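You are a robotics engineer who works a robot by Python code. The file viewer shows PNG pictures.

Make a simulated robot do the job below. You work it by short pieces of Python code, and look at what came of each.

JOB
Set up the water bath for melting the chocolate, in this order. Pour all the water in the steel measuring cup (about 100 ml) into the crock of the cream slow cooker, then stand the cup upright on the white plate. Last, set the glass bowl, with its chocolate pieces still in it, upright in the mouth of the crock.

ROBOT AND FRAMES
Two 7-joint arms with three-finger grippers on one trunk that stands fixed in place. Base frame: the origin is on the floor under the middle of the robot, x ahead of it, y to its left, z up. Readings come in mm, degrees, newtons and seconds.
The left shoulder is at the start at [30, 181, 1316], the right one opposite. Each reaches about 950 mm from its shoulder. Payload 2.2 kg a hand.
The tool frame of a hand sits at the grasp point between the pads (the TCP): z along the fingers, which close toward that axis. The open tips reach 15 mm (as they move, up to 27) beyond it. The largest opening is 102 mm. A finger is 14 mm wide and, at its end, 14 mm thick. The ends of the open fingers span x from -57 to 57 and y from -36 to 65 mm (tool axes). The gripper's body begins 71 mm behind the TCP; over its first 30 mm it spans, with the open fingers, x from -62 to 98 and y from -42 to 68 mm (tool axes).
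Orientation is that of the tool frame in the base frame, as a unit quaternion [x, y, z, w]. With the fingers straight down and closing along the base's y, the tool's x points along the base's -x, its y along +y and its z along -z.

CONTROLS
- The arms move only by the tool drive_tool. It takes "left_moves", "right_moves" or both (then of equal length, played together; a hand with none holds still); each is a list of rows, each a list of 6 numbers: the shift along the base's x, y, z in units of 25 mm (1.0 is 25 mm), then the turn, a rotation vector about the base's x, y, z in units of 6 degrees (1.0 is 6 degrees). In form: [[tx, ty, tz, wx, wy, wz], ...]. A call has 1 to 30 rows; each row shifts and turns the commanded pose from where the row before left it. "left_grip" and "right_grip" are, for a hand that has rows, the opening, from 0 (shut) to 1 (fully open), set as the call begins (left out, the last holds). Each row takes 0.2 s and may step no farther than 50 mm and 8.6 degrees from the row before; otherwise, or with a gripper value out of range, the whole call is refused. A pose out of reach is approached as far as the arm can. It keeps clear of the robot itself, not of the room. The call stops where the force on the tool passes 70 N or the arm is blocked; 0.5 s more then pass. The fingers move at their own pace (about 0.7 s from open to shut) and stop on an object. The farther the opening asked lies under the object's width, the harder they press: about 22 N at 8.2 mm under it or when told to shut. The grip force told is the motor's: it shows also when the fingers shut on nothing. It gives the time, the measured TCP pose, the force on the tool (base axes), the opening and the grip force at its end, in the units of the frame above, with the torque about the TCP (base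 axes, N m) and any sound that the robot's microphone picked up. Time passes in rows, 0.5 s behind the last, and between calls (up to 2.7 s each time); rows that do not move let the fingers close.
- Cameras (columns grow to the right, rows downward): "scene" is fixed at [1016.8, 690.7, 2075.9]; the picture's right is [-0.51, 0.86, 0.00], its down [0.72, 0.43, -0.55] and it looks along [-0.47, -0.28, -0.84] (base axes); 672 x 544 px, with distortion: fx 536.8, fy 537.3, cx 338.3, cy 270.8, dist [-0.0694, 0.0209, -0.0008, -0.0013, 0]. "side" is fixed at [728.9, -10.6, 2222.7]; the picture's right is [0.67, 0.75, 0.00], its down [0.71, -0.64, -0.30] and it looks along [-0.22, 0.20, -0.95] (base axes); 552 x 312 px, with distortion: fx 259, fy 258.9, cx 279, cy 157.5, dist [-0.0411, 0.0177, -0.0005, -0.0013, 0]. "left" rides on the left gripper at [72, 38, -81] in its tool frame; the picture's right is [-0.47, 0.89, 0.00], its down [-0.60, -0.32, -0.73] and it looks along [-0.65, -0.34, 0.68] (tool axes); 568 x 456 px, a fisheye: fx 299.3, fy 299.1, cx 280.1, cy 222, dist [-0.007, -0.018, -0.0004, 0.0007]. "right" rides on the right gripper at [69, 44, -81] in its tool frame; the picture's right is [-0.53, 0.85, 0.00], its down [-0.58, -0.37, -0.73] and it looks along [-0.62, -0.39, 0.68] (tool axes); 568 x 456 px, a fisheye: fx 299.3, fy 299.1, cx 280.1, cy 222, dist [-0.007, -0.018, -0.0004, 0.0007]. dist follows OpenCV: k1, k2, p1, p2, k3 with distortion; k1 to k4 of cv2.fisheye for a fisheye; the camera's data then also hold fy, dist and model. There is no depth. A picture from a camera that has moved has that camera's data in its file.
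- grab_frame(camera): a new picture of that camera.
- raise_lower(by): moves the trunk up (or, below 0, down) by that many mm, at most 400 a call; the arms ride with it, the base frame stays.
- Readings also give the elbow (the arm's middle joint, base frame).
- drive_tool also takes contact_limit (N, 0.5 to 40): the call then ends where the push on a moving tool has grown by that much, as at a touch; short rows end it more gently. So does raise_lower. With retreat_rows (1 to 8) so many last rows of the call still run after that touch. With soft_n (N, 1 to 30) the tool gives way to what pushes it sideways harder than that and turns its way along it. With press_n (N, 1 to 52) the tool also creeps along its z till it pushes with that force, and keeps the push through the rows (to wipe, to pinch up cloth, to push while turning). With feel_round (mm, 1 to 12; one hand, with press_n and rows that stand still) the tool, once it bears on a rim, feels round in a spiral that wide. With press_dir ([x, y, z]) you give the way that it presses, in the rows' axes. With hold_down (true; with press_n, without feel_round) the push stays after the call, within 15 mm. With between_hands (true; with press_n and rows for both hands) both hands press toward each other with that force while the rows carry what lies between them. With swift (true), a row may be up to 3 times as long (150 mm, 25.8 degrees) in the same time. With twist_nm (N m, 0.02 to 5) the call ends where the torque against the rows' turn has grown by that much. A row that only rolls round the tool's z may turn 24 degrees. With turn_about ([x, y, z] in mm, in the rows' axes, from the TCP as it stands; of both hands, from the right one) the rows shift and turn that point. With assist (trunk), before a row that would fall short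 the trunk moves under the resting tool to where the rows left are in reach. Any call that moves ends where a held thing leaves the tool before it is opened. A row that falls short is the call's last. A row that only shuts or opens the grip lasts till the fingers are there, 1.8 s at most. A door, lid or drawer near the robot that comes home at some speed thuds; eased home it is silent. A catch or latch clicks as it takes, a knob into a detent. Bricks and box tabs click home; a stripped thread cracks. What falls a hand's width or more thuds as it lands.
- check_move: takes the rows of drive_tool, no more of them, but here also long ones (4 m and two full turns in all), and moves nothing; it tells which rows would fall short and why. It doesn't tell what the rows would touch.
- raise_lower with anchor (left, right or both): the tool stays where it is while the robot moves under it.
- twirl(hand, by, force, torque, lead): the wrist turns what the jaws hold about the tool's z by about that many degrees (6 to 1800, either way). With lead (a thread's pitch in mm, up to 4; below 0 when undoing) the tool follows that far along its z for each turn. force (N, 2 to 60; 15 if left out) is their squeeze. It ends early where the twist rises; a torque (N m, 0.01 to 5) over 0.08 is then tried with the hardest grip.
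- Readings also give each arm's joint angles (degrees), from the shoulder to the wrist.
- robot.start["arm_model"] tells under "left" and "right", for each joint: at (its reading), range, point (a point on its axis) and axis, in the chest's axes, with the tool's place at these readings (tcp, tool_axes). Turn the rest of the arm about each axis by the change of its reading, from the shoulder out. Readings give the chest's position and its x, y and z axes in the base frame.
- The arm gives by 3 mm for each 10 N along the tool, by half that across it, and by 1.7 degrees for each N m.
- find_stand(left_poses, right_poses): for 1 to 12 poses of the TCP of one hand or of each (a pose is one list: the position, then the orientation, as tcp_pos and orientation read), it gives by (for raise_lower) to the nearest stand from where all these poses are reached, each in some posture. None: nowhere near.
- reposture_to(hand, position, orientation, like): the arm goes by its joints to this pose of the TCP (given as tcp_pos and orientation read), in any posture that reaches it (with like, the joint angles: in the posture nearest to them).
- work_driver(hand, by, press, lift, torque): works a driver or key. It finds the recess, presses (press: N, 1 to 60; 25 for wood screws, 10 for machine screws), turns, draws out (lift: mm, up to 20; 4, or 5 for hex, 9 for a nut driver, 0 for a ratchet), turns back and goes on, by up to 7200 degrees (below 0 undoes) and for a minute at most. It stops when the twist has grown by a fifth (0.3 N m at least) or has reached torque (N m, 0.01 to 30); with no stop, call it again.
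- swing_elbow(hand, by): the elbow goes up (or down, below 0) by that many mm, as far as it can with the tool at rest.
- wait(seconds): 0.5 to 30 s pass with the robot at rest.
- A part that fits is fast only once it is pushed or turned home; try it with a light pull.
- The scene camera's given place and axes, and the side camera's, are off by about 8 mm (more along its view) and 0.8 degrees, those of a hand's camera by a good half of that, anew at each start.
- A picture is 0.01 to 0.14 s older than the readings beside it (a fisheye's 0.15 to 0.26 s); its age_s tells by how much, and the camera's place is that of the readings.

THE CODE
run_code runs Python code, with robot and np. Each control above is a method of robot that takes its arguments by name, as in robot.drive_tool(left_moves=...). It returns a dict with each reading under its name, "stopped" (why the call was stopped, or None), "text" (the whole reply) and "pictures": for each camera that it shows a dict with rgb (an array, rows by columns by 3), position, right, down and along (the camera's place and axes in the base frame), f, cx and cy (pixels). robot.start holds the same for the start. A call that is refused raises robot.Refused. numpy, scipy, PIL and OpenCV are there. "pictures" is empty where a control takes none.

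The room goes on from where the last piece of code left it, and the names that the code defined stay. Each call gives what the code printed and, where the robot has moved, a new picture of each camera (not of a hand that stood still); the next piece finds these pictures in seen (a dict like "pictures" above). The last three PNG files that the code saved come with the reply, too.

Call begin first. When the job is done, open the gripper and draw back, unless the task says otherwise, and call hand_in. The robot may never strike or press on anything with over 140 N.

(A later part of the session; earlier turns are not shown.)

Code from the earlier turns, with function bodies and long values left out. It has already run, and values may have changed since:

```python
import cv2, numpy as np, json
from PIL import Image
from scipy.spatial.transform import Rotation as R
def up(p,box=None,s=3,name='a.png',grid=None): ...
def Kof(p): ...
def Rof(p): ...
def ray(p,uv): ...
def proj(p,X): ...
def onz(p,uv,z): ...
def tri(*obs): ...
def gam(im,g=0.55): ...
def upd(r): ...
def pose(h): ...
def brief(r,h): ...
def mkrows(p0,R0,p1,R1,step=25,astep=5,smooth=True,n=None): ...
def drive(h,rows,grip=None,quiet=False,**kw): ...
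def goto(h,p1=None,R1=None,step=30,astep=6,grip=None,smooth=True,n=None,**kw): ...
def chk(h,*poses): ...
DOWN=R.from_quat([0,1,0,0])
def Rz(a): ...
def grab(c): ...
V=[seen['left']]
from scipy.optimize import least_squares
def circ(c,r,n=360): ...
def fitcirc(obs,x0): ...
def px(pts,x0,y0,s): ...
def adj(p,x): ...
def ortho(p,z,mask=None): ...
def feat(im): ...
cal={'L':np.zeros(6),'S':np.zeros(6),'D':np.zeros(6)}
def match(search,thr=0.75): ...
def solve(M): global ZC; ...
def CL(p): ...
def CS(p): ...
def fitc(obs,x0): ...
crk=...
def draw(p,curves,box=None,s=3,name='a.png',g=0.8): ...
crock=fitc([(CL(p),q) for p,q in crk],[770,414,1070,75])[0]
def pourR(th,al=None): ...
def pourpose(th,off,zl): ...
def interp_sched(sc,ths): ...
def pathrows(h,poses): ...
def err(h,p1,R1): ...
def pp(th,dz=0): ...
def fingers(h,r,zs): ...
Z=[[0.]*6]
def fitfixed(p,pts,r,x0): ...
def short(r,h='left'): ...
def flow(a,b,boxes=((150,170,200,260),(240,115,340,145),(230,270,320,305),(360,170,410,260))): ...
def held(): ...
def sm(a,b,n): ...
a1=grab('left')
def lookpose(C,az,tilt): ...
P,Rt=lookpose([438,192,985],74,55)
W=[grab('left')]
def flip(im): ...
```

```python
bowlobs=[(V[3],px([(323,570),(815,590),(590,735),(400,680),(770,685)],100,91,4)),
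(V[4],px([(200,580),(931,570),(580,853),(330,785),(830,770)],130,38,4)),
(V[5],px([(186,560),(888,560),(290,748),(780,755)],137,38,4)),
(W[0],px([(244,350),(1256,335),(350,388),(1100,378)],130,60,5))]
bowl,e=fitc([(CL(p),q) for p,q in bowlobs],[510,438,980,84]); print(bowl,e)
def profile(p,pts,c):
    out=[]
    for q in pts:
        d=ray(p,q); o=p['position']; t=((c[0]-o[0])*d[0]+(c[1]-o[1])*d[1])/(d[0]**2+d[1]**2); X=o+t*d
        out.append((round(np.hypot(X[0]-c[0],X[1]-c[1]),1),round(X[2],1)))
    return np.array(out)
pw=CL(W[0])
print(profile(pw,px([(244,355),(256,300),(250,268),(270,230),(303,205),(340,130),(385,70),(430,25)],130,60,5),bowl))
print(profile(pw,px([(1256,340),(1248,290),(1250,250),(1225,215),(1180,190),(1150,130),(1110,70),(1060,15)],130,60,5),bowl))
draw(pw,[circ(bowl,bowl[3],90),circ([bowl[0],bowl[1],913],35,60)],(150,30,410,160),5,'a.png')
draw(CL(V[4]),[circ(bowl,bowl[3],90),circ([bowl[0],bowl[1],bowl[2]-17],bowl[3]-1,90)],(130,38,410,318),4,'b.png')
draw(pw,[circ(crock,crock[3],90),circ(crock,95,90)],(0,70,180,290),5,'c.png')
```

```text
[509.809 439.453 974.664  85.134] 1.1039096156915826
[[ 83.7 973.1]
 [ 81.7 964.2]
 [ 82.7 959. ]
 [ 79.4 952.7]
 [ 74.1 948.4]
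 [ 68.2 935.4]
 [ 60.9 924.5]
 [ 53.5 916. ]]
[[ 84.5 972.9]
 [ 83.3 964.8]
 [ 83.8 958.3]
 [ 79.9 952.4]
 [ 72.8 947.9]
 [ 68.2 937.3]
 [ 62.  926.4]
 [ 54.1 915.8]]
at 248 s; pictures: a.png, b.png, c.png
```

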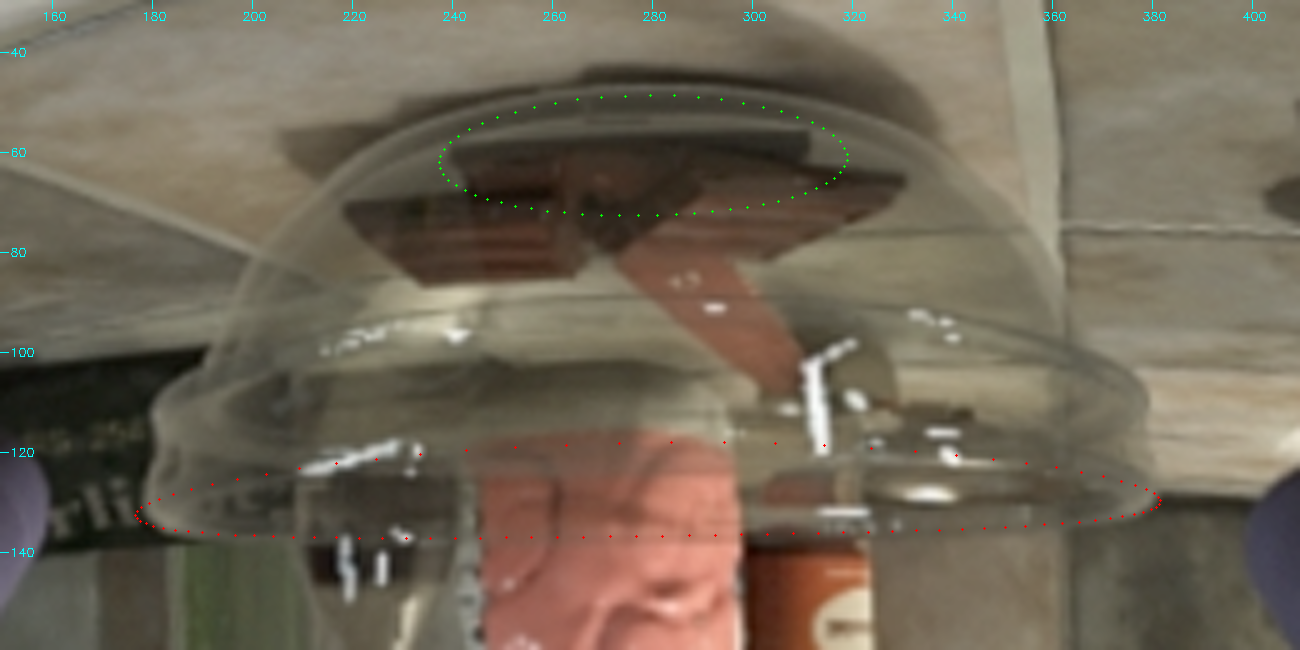

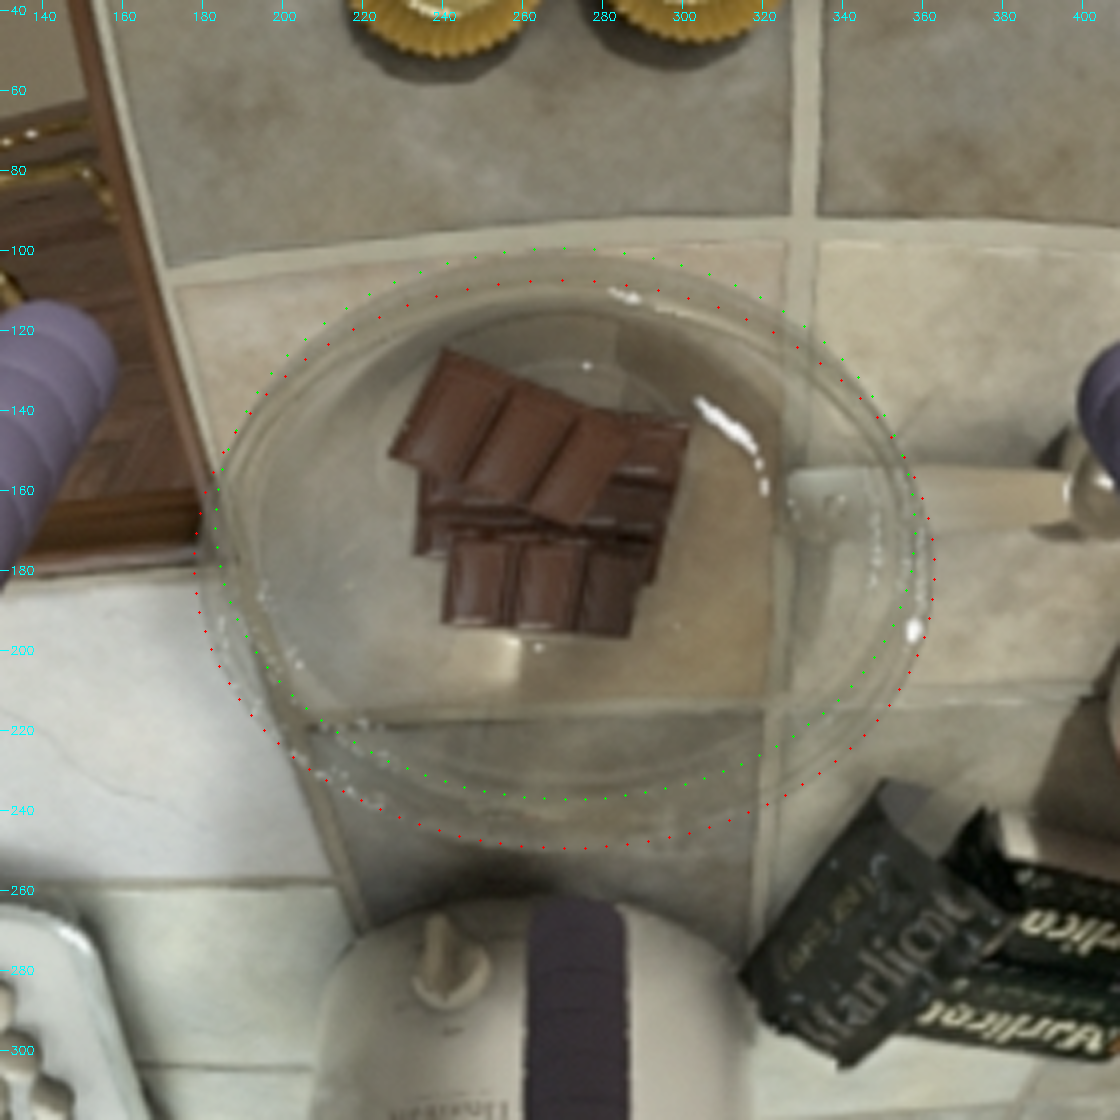

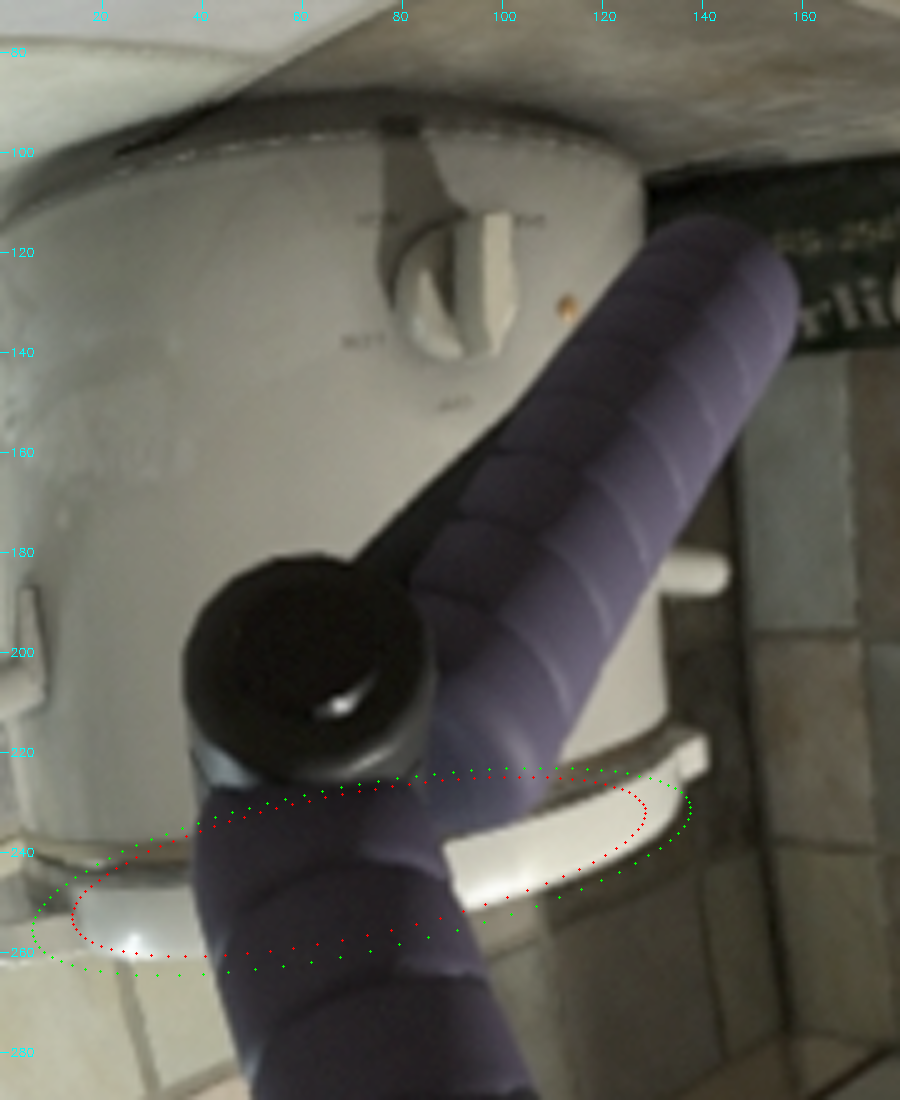

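```python
r=goto('left',[470,270,1130],step=25)
r=goto('left',[450,380,1150],Rz(20)*DOWN,step=35)
r=goto('left',[400,420,1100],Rz(17)*DOWN,step=35)
G={}
for g in (0.45,0.25,0.1):
    r=drive('left',Z*4,grip=g,quiet=True); short(r); G[g]=(grab('left'),pose('left'))
Image.fromarray(np.hstack([up(gam(G[g][0]['rgb'],.7),(190,110,370,330),3,None,20) for g in G])).save('a.png')
```

```text
left t 249.7 pos [470.2, 267.8, 1129.5] q [0.687, -0.564, -0.185, -0.42] F [-0.1, -0.8, 0.0] T [0.01, 0.02, 0.0] w 100.1 gf 0.1 
   J [-10.1, -6.1, 83.9, 68.6, -83.8, 75.0, 166.6] elb [196.5, 218.6, 1505.0] chest [2.7, -1.3, 1312.8] stopped None
left t 255.4 pos [451.5, 382.5, 1151.6] q [-0.174, 0.985, 0.0, -0.001] F [0.5, 0.8, 0.0] T [0.01, -0.04, 0.0] w 100.1 gf 0.1 
   J [21.6, 5.0, 30.4, 93.0, -25.8, 46.9, 15.5] elb [175.5, 343.0, 1591.7] chest [1.7, -0.5, 1312.4] stopped None
left t 256.7 pos [399.6, 418.3, 1098.4] q [-0.148, 0.989, -0.002, 0.001] F [0.4, 0.2, -0.4] T [-0.01, 0.01, -0.01] w 100.1 gf 0.1 
   J [30.6, 3.7, 33.6, 97.6, -28.2, 37.9, 7.8] elb [163.3, 361.1, 1581.8] chest [1.6, -0.2, 1312.3] stopped None
t 258.4 pos [399.8, 418.0, 1098.8] F [-0.9, -0.3, -0.1] mean [0.04, -0.12, 0.1] T [0.03, 0.04, -0.02] w 43.8 gf 0.0 
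t 259.8 pos [399.5, 418.6, 1098.3] F [-0.2, -0.3, -0.4] mean [0.03, 0.01, -0.12] T [-0.03, -0.01, -0.01] w 23.7 gf 0.1 
t 261.2 pos [399.8, 418.3, 1098.8] F [0.3, 0.6, 0.3] mean [-0.07, 0.11, 0.08] T [0.0, -0.02, -0.01] w 8.4 gf 0.1
at 261 s; pictures: scene, left, side, a.png
```

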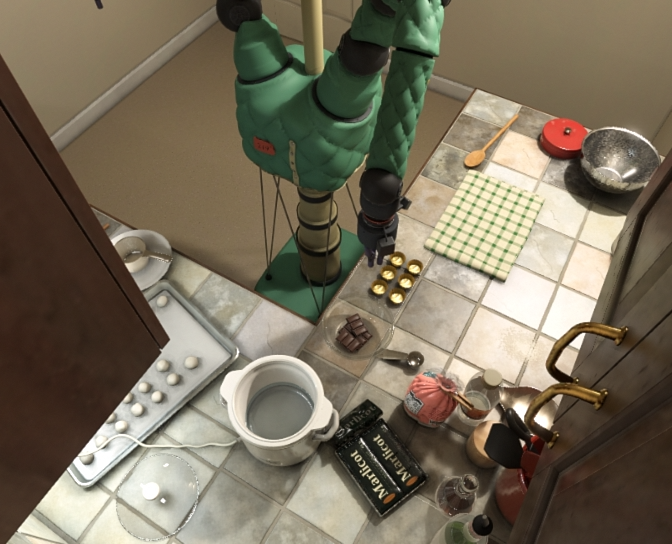

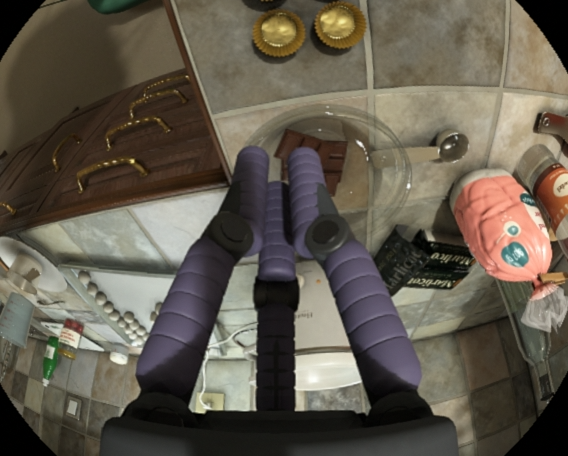

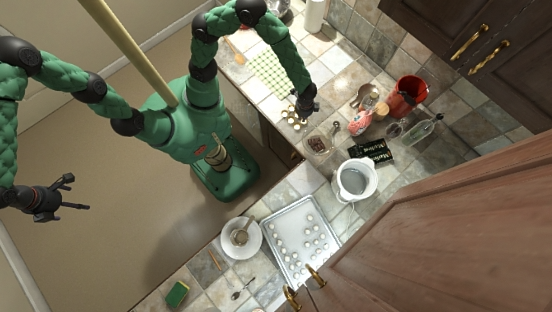

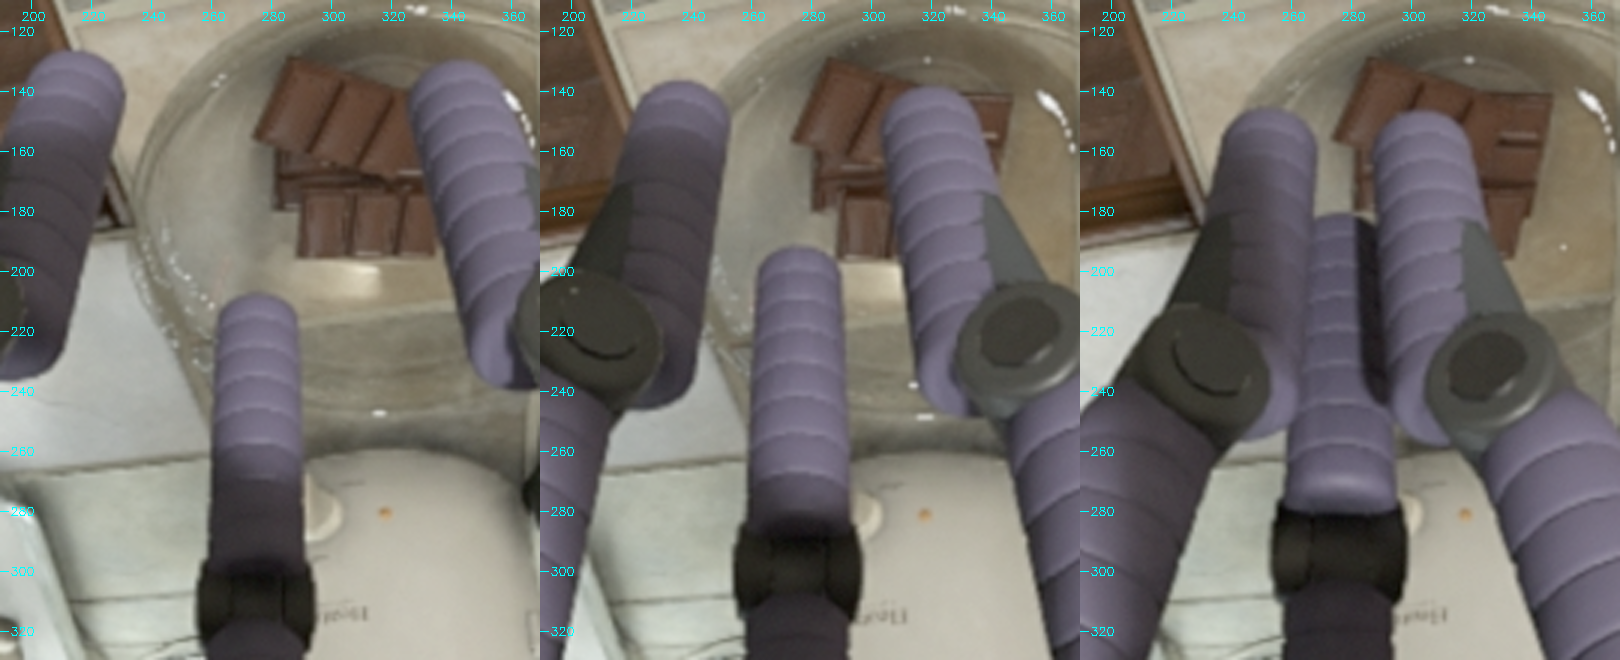

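```python
pc,(p0,R0)=G[0.1]
tips={100:[(417,139),(274,273),(141,131)],43.8:[(343,146.5),(275.5,221),(214.5,143)],23.7:[(319.7,154.7),(275.7,205.7),(237.3,152.3)],8.4:[(303.3,162.3),(275.7,195),(252.7,161.3)]}
def f(x,w):
    q=adj(pc,x[:6]); out=[]
    for i,(wd,uv) in enumerate(tips.items()):
        r=wd/2+x[10]
        X=p0+R0.apply([[r*np.cos(a),r*np.sin(a),x[6+i]] for a in np.radians([90,210,330])])
        out+=list((proj(q,X)-uv).ravel())
    return np.r_[out,(x[:3]-cal['L'][:3])/2,(x[3:6]-cal['L'][3:])/0.15,(x[6]-8)*w,(x[10]-7)]
for w in (0,1):
    s=least_squares(f,np.r_[cal['L'],8,18,18,18,7],args=(w,)); print(s.x,np.abs(s.fun[:24]).max())
print('cam in tool',R0.inv().apply(pc['position']-p0))
```

```text
[ 0.649 -1.39   4.582 -0.902  0.136  0.23   9.751 21.89  22.524 21.684  8.052] 1.642476591153411
[ 0.647 -0.392  3.782 -0.911  0.136  0.23   8.319 20.46  21.092 20.254  8.01 ] 1.5864325520940952
cam in tool [ 72.943  38.694 -82.856]
at 261 s; pictures: none, as the robot has not moved
```

```python
drive('left',Z*4,grip=1.0,quiet=True)
goto('left',[520,380,1170],Rz(17)*DOWN,step=35,quiet=True)
P,Rt=lookpose([575,340,1130],18,40); print(P); chk('left',(P+[0,0,30],Rt),(P,Rt))
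goto('left',P+[-20,0,40],Rt,step=30); K=[grab('left')]
goto('left',P+[-10,0,5],Rt,step=20); K.append(grab('left'))
goto('left',[700,385,1170],Rz(40)*DOWN,step=25); K.append(grab('left'))
for i,p in enumerate(K):
    draw(CL(p),[circ(crock,crock[3],60)],(110,20,450,260),4,'abc'[i]+'.png',g=1.5)
```

```text
[ 683.885  375.194 1120.281]
every row is in reach
left t 268.1 pos [662.9, 376.3, 1159.3] q [-0.362, 0.866, -0.028, 0.344] F [0.5, 0.1, -0.5] T [0.01, 0.01, 0.01] w 100.2 gf 0.0 
   J [15.1, 5.5, 57.5, 61.9, -66.3, 17.5, 81.3] elb [224.5, 310.0, 1519.4] chest [2.1, -0.6, 1312.3] stopped None
left t 269.3 pos [674.2, 375.2, 1126.5] q [-0.363, 0.867, -0.028, 0.341] F [0.7, -0.7, -0.4] T [0.01, 0.01, 0.01] w 100.2 gf 0.1 
   J [15.9, 9.9, 59.7, 56.6, -68.4, 16.6, 83.2] elb [242.2, 311.4, 1495.3] chest [2.1, -0.7, 1312.4] stopped None
left t 271.8 pos [700.2, 384.6, 1169.0] q [-0.345, 0.939, -0.001, -0.002] F [-0.5, -0.6, -1.0] T [0.01, 0.02, 0.01] w 100.2 gf 0.1 
   J [13.6, 56.6, 4.0, 37.0, -19.8, 78.1, 30.2] elb [357.5, 309.5, 1440.4] chest [4.1, 0.3, 1310.9] stopped None
at 272 s; pictures: scene, left, side, a.png, b.png, c.png
```

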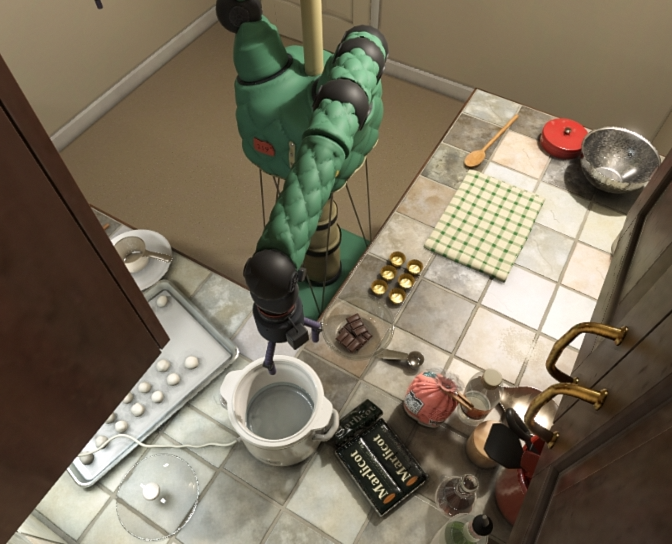

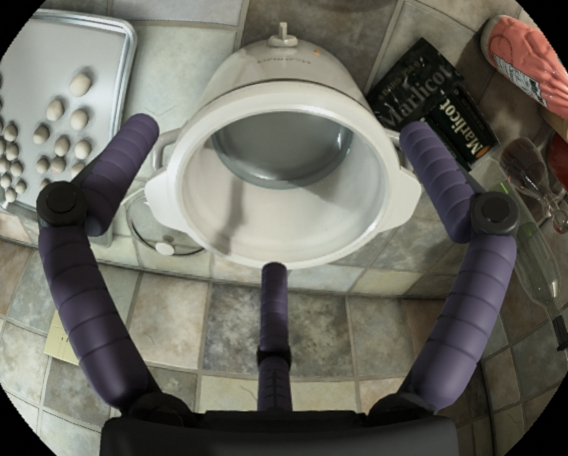

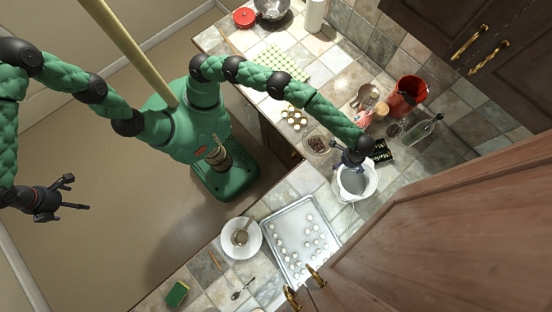

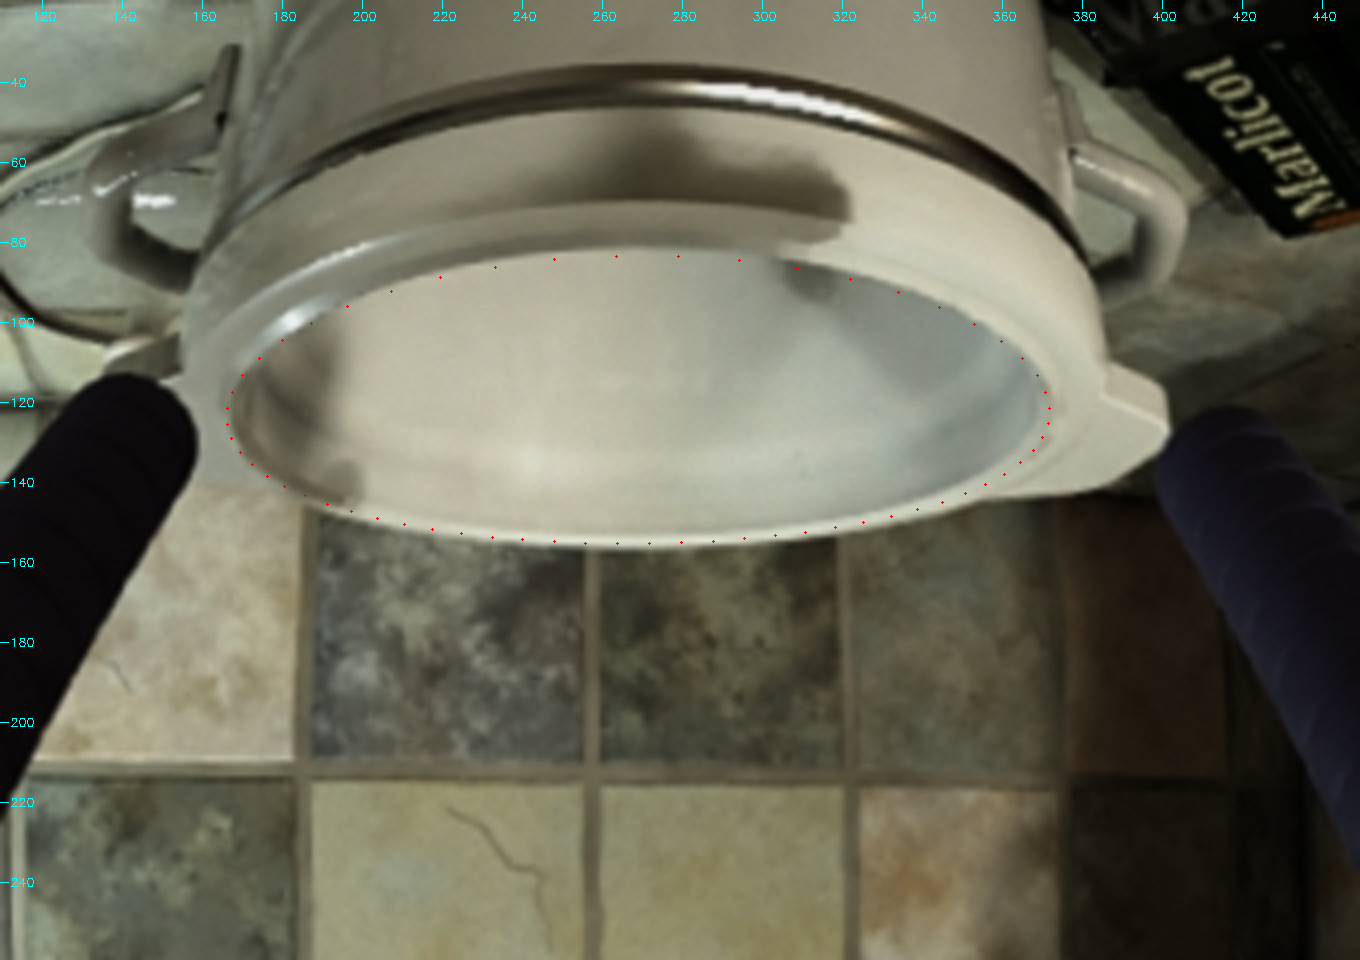

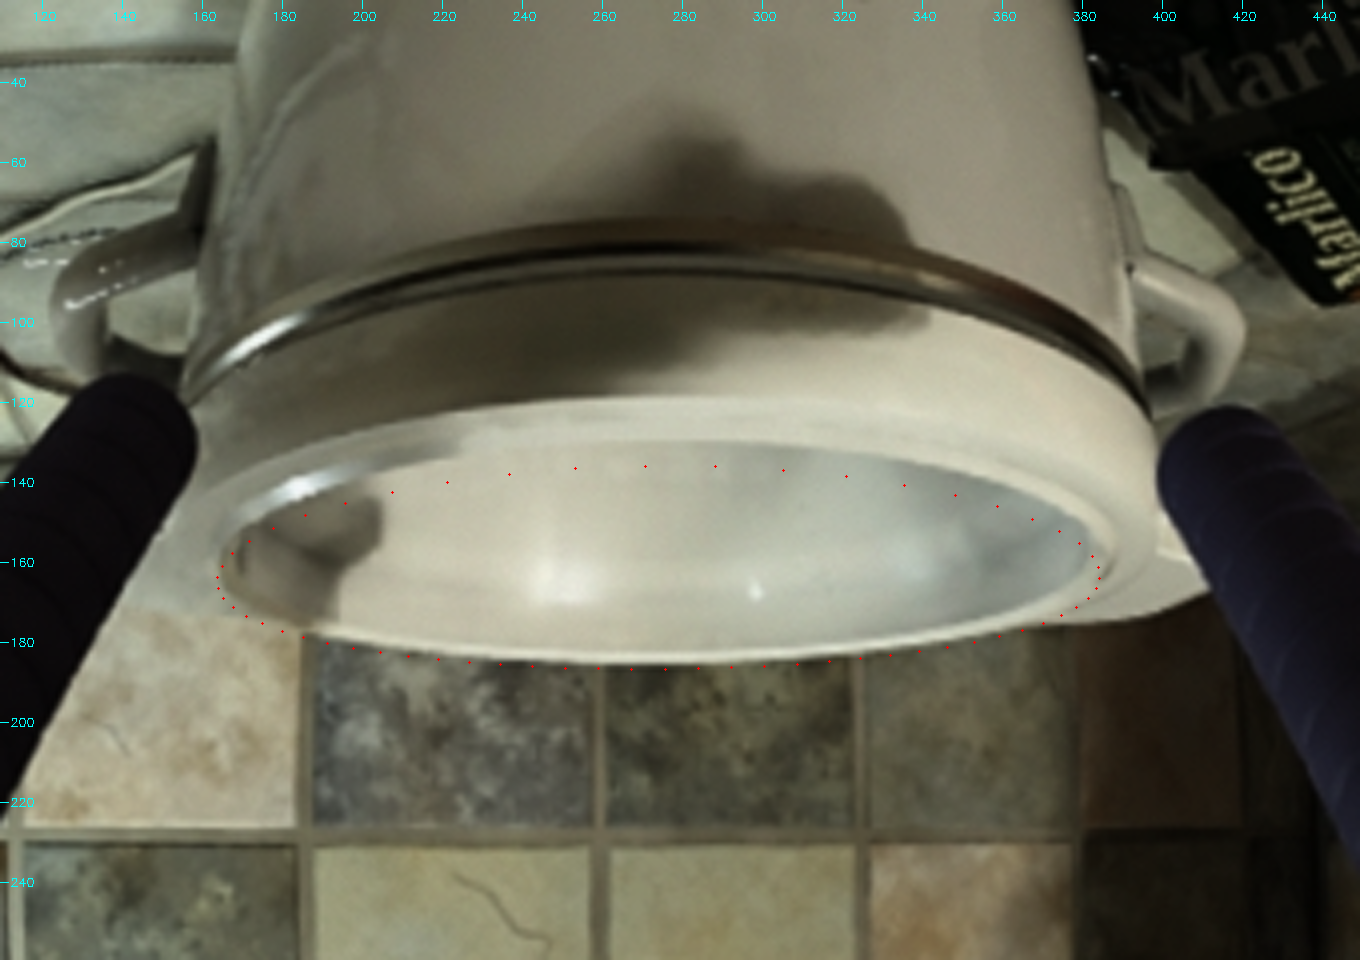

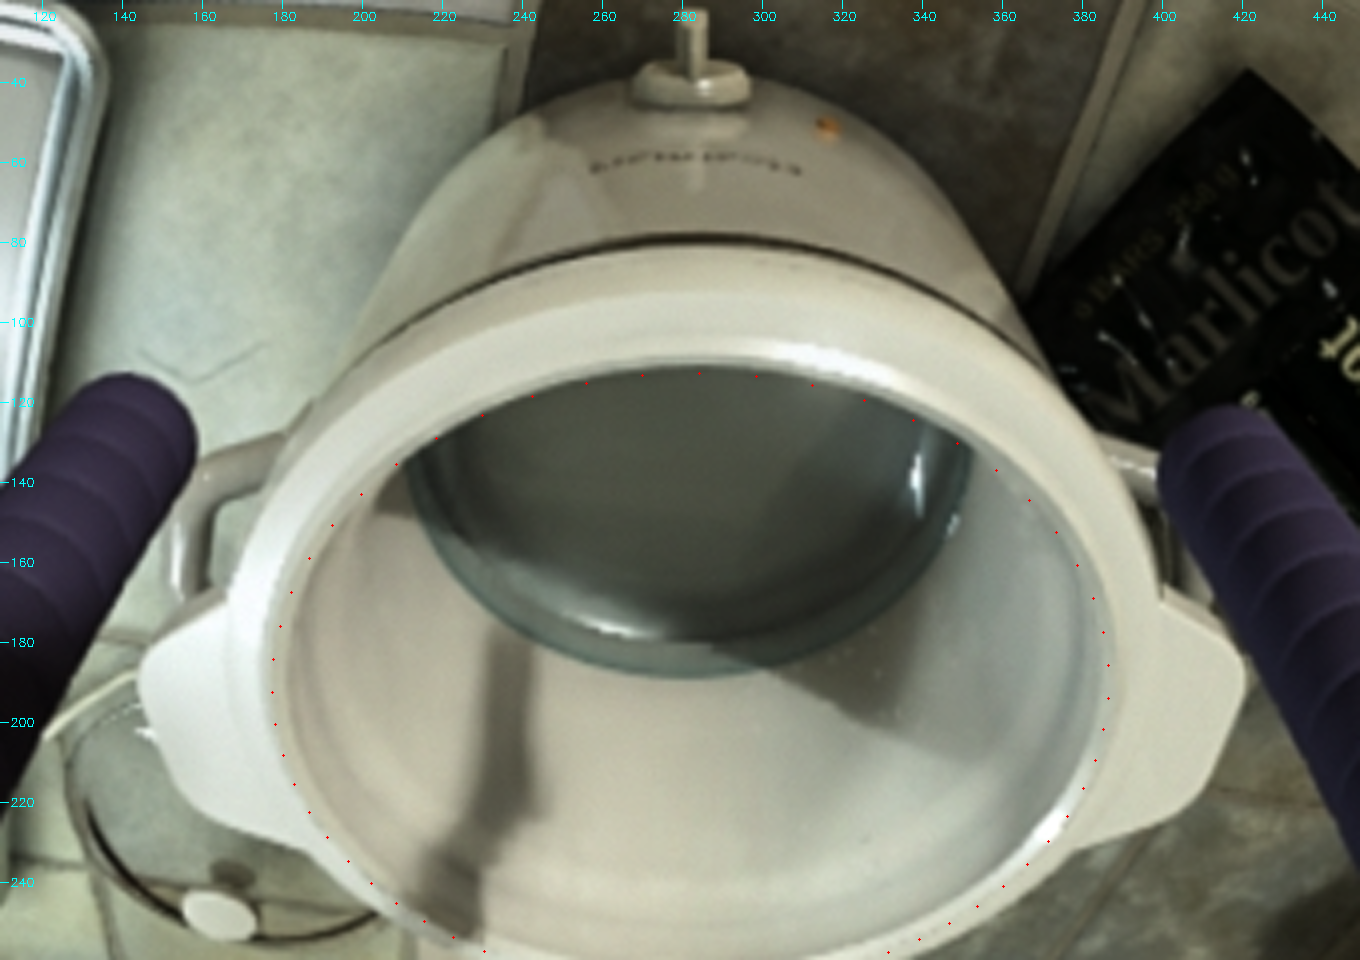

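```python
crk2=crk+[(K[0],px([(230,410),(1050,410),(650,246),(440,272),(860,270),(650,535)],110,20,4)),
(K[1],px([(220,565),(1110,560),(660,440),(400,472),(900,466),(660,650)],110,20,4)),
(K[2],px([(283,660),(1103,660),(700,365),(400,462),(990,457),(1060,825)],110,20,4))]
crock,e=fitc([(CL(p),q) for p,q in crk2],crock); print(crock,e)
led=[(K[2],px([(298,660),(1085,660),(680,893),(450,845),(940,835)],110,20,4)),(V[7],px([(278,670),(893,680),(590,868)],124,23,4)),(K[0],px([(640,455),(400,440),(900,440)],110,20,4))]
print('ledge',fitc([(CL(p),q) for p,q in led],[780,407,1068,76]))
BETA=195.
def radial(b): return np.array([np.cos(np.radians(b)),np.sin(np.radians(b)),0])
def pinchR(b,lean):
    a=-radial(b); ax=np.cross(a,[0,0,1])
    return R.from_rotvec(ax*lean,degrees=True)*Rz(b-180+30)*DOWN
Rg=pinchR(BETA,4)
print('single finger dir',Rg.apply([np.cos(np.radians(210)),np.sin(np.radians(210)),0]),'z',Rg.apply([0,0,1]))
goto('left',[520,400,1170],Rg,step=35,grip=0.4,quiet=True)
Pg=np.array([bowl[0],bowl[1],0])+radial(BETA)*85+[0,0,981]; print(Pg)
goto('left',Pg+[0,0,50],Rg,step=25)
p=grab('left'); pB=p
draw(CL(p),[circ(bowl,84,90)],(60,0,500,330),3,'a.png')
```

```text
[ 780.801  407.547 1081.085   83.244] 1.4377892198618383
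ledge (array([ 774.691,  406.736, 1061.973,   82.21 ]), np.float64(2.0411544185536874))
single finger dir [0.964 0.258 0.07 ] z [ 0.067  0.018 -0.998]
[427.705 417.453 981.   ]
left t 276.4 pos [428.2, 417.1, 1031.5] q [-0.384, 0.923, -0.003, 0.037] F [-0.8, 0.1, 0.3] T [-0.01, 0.01, -0.02] w 39.1 gf 0.0 
   J [31.7, 11.3, 37.4, 93.1, -35.6, 27.6, 43.0] elb [204.0, 375.1, 1536.9] chest [1.5, 1.3, 1312.1] stopped None
at 276 s; pictures: scene, left, side, a.png
```

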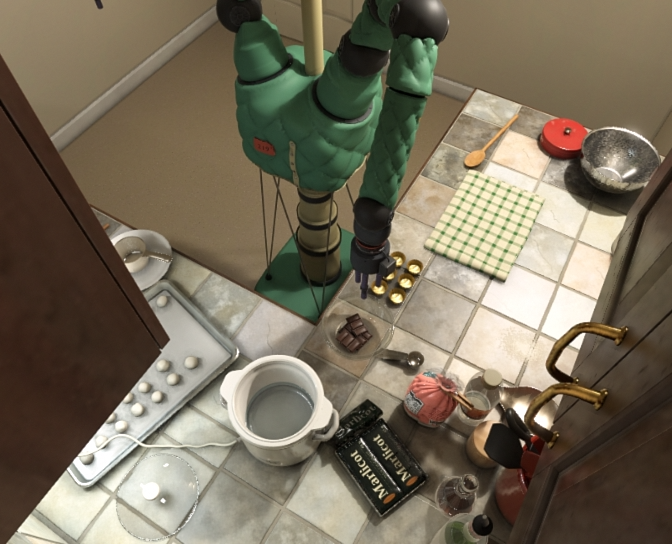

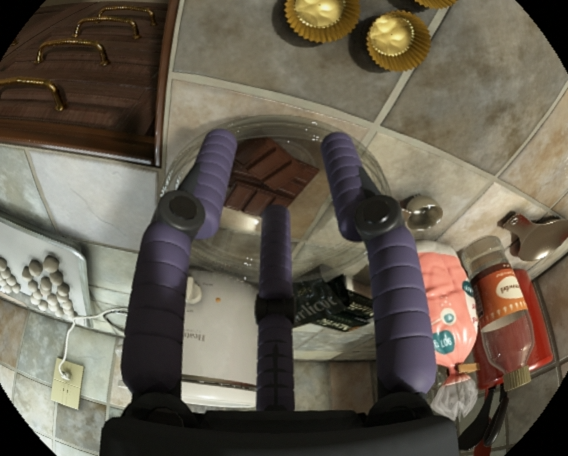

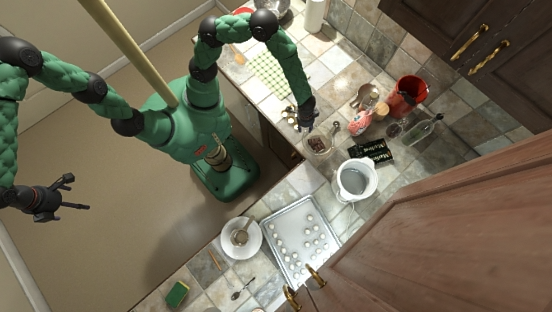

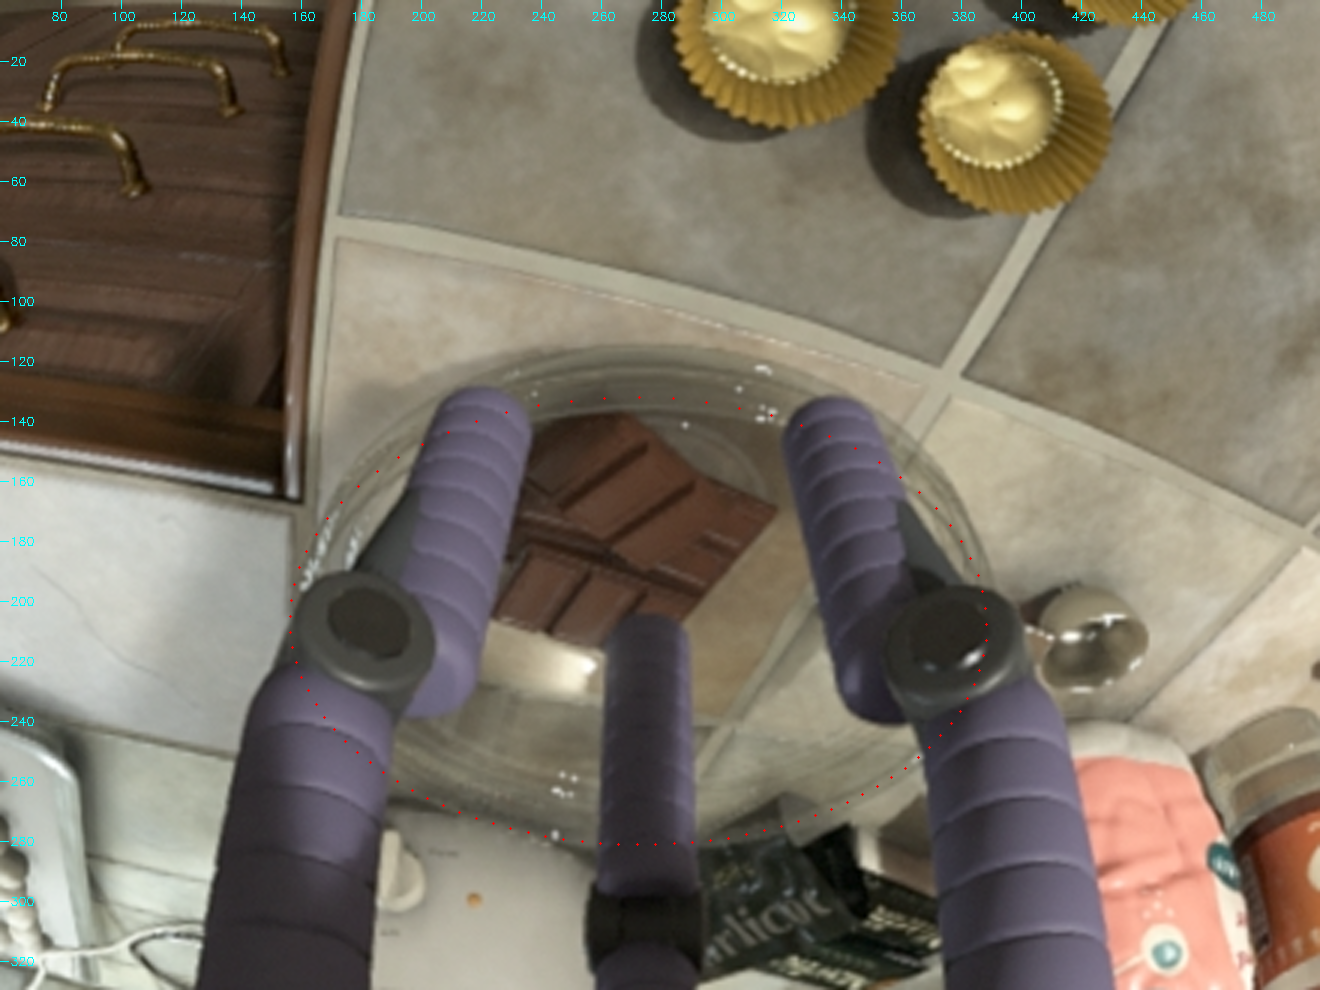

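```python
short(goto('left',Pg+[0,0,18],Rg,step=10,contact_limit=2.5,quiet=True))
r=goto('left',Pg,Rg,step=4,contact_limit=2.5,quiet=True); short(r)
a0=grab('left')
if not r['stopped']:
    for g in (0.24,0.16):
        short(drive('left',Z*5,grip=g,quiet=True))
    a1=grab('left')
    Image.fromarray(np.hstack([up(gam(a['rgb'],.7),(100,80,450,350),2.2,None,20) for a in (a0,a1)])).save('a.png')
    draw(CL(a1),[circ(bowl,84,90)],(60,50,500,380),3,'b.png')
```

```text
t 278.3 pos [429.1, 417.8, 1000.0] F [0.0, -0.3, -0.7] mean None T [0.0, -0.01, -0.01] w 39.1 gf 0.0 
t 280.5 pos [426.1, 418.5, 979.7] F [0.1, -0.2, -0.1] mean None T [0.01, 0.01, -0.01] w 39.1 gf 0.0 
t 282.1 pos [427.0, 419.0, 979.1] F [-0.3, -0.3, -0.1] mean [0.05, -0.08, 0.08] T [-0.03, -0.01, 0.02] w 21.9 gf 0.1 
t 283.7 pos [427.4, 419.0, 978.7] F [0.8, -0.2, 0.2] mean [0.74, 0.37, 0.28] T [0.02, -0.06, 0.04] w 18.0 gf 8.3
at 284 s; pictures: scene, left, side, a.png, b.png
```

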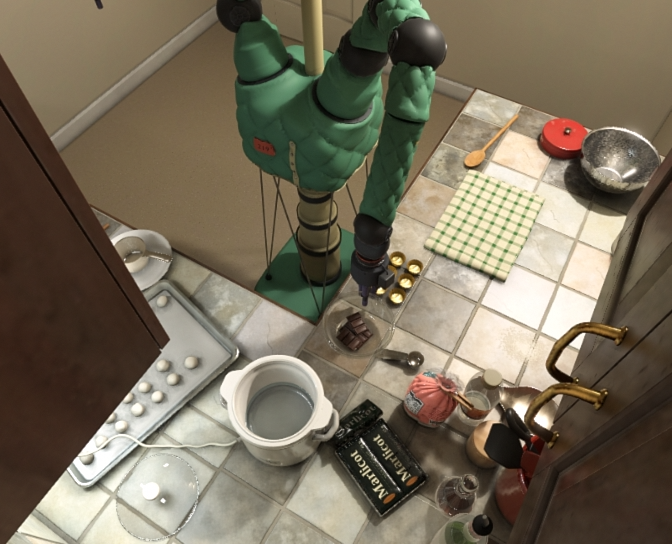

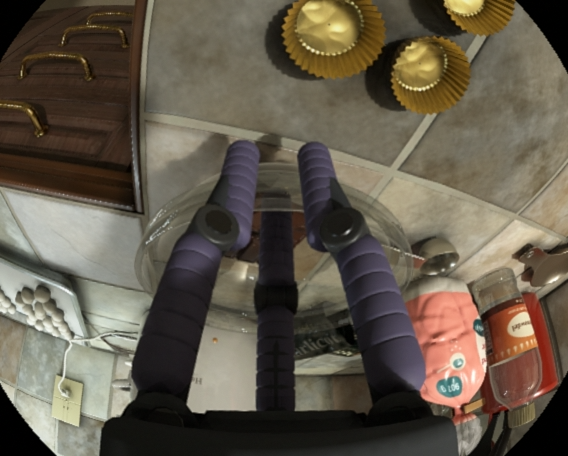

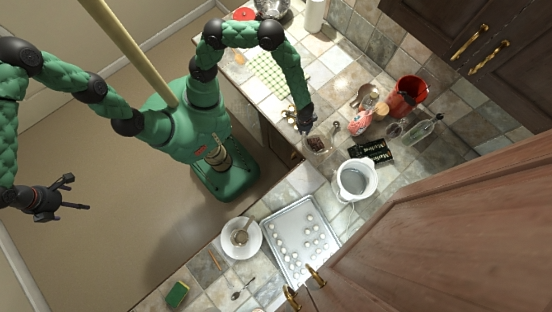

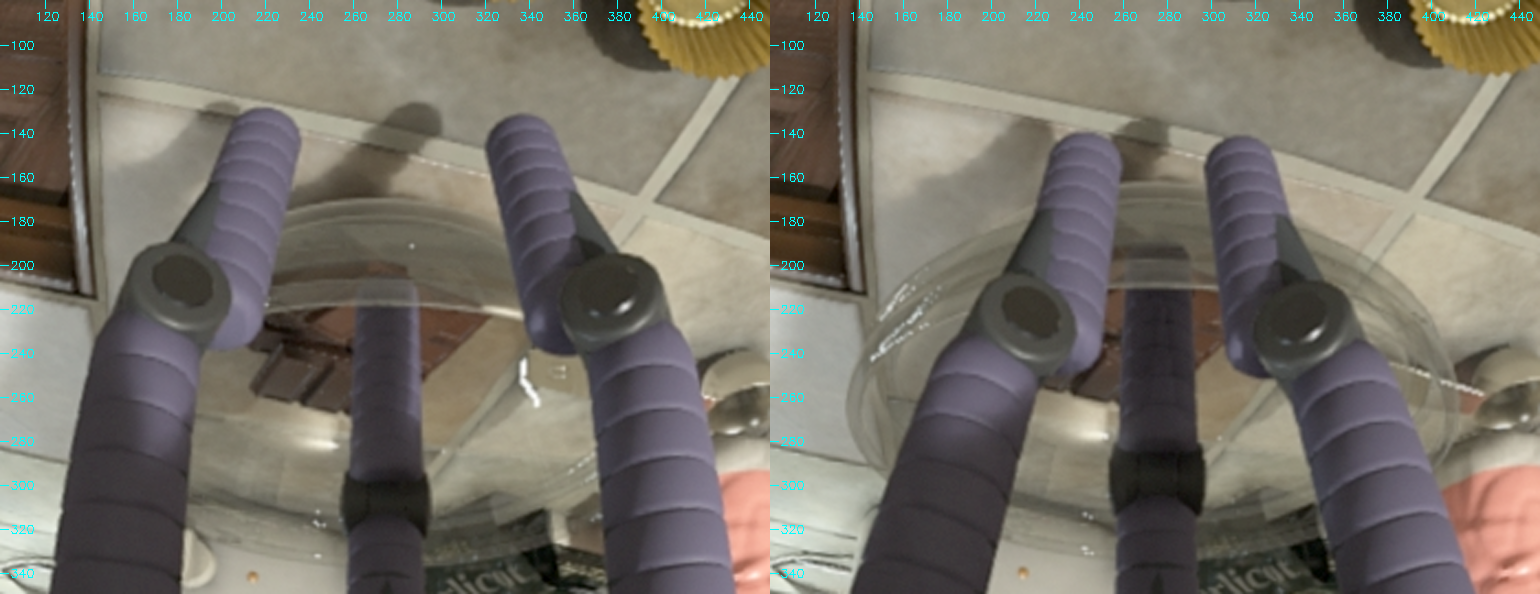

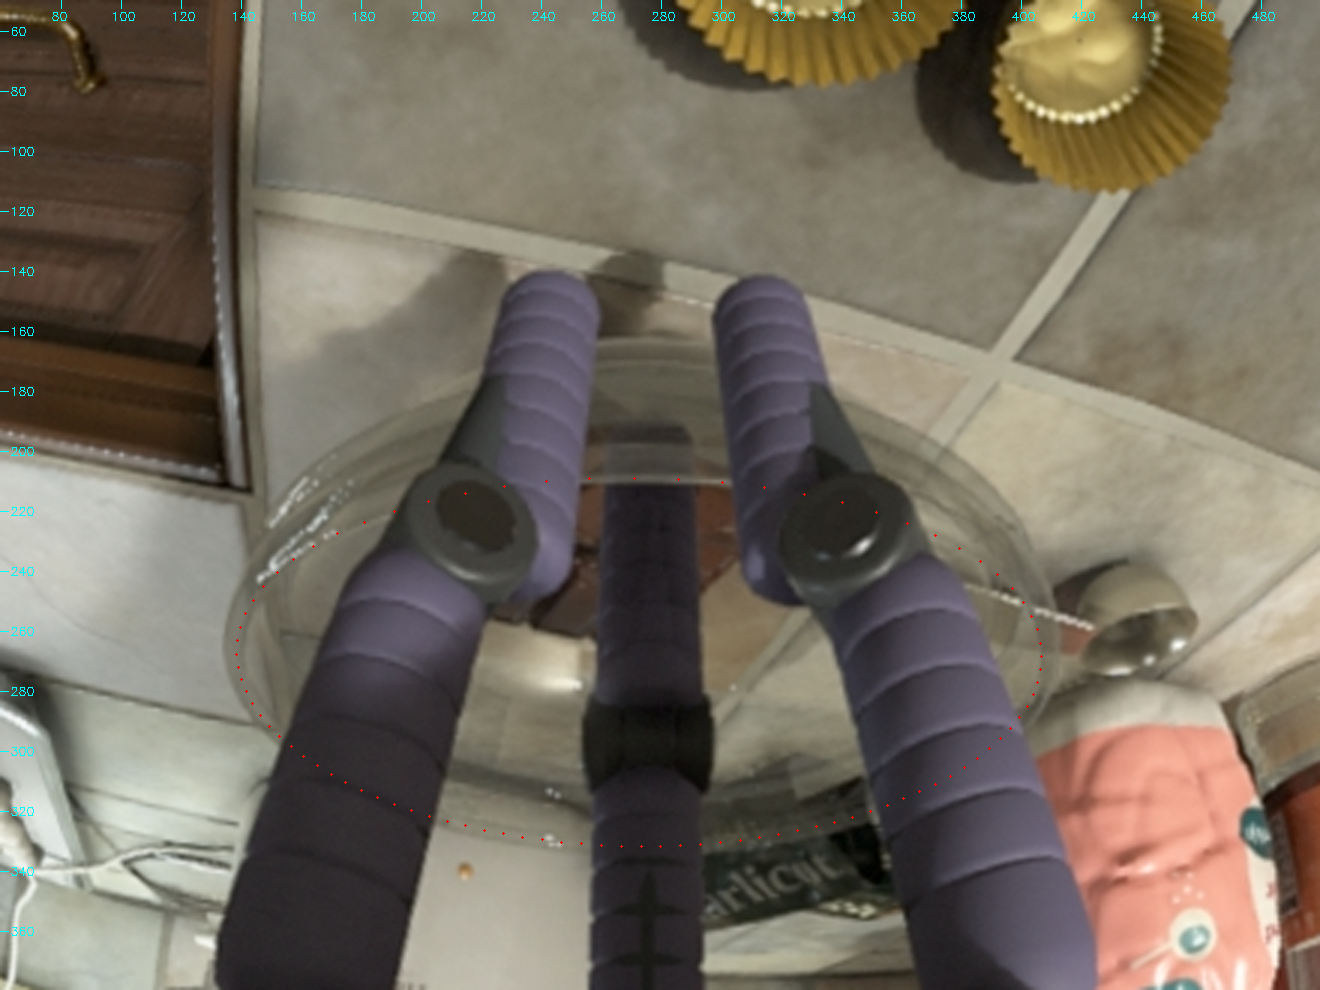

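```python
short(drive('left',Z*8,grip=0.0,quiet=True))
r=upd(robot.wait(seconds=1.5)); short(r)
b0=grab('left'); pose_b0=pose('left')
B=[b0]
for i in range(3):
    short(drive('left',[[0,0,.05,0,0,0]]*3+Z*5,quiet=True)); B.append(grab('left'))
r=upd(robot.wait(seconds=2)); short(r)
Image.fromarray(np.vstack([np.hstack([up(gam(a['rgb'],.7),(110,110,440,360),2.2,None,20) for a in b]) for b in (B[:2],B[2:])])).save('a.png')
```

```text
t 285.7 pos [426.5, 419.2, 978.9] F [0.7, 0.8, 0.6] mean [0.85, 0.19, -0.02] T [0.01, -0.09, -0.01] w 17.7 gf 20.8 
t 287.2 pos [425.4, 418.5, 980.7] F [0.6, -0.3, -0.3] mean [0.67, 0.11, -0.05] T [0.01, -0.11, -0.01] w 17.7 gf 21.1 
t 288.9 pos [426.3, 418.2, 983.6] F [1.5, -0.7, -1.7] mean [1.0, 0.33, -1.14] T [0.02, -0.13, -0.03] w 17.4 gf 20.3 
t 290.6 pos [426.9, 418.5, 985.6] F [1.2, 0.7, -1.4] mean [1.06, 0.35, -0.74] T [0.04, -0.09, 0.01] w 16.8 gf 20.0 
t 292.3 pos [426.6, 417.7, 990.5] F [-0.3, 0.8, -0.8] mean [0.22, 0.03, -0.6] T [0.05, -0.01, 0.02] w 16.5 gf 19.3 
t 294.3 pos [426.6, 417.7, 990.6] F [0.5, 0.7, 0.4] mean [0.05, -0.02, -0.46] T [0.05, -0.04, 0.0] w 16.5 gf 18.7
at 294 s; pictures: scene, left, side, a.png
```

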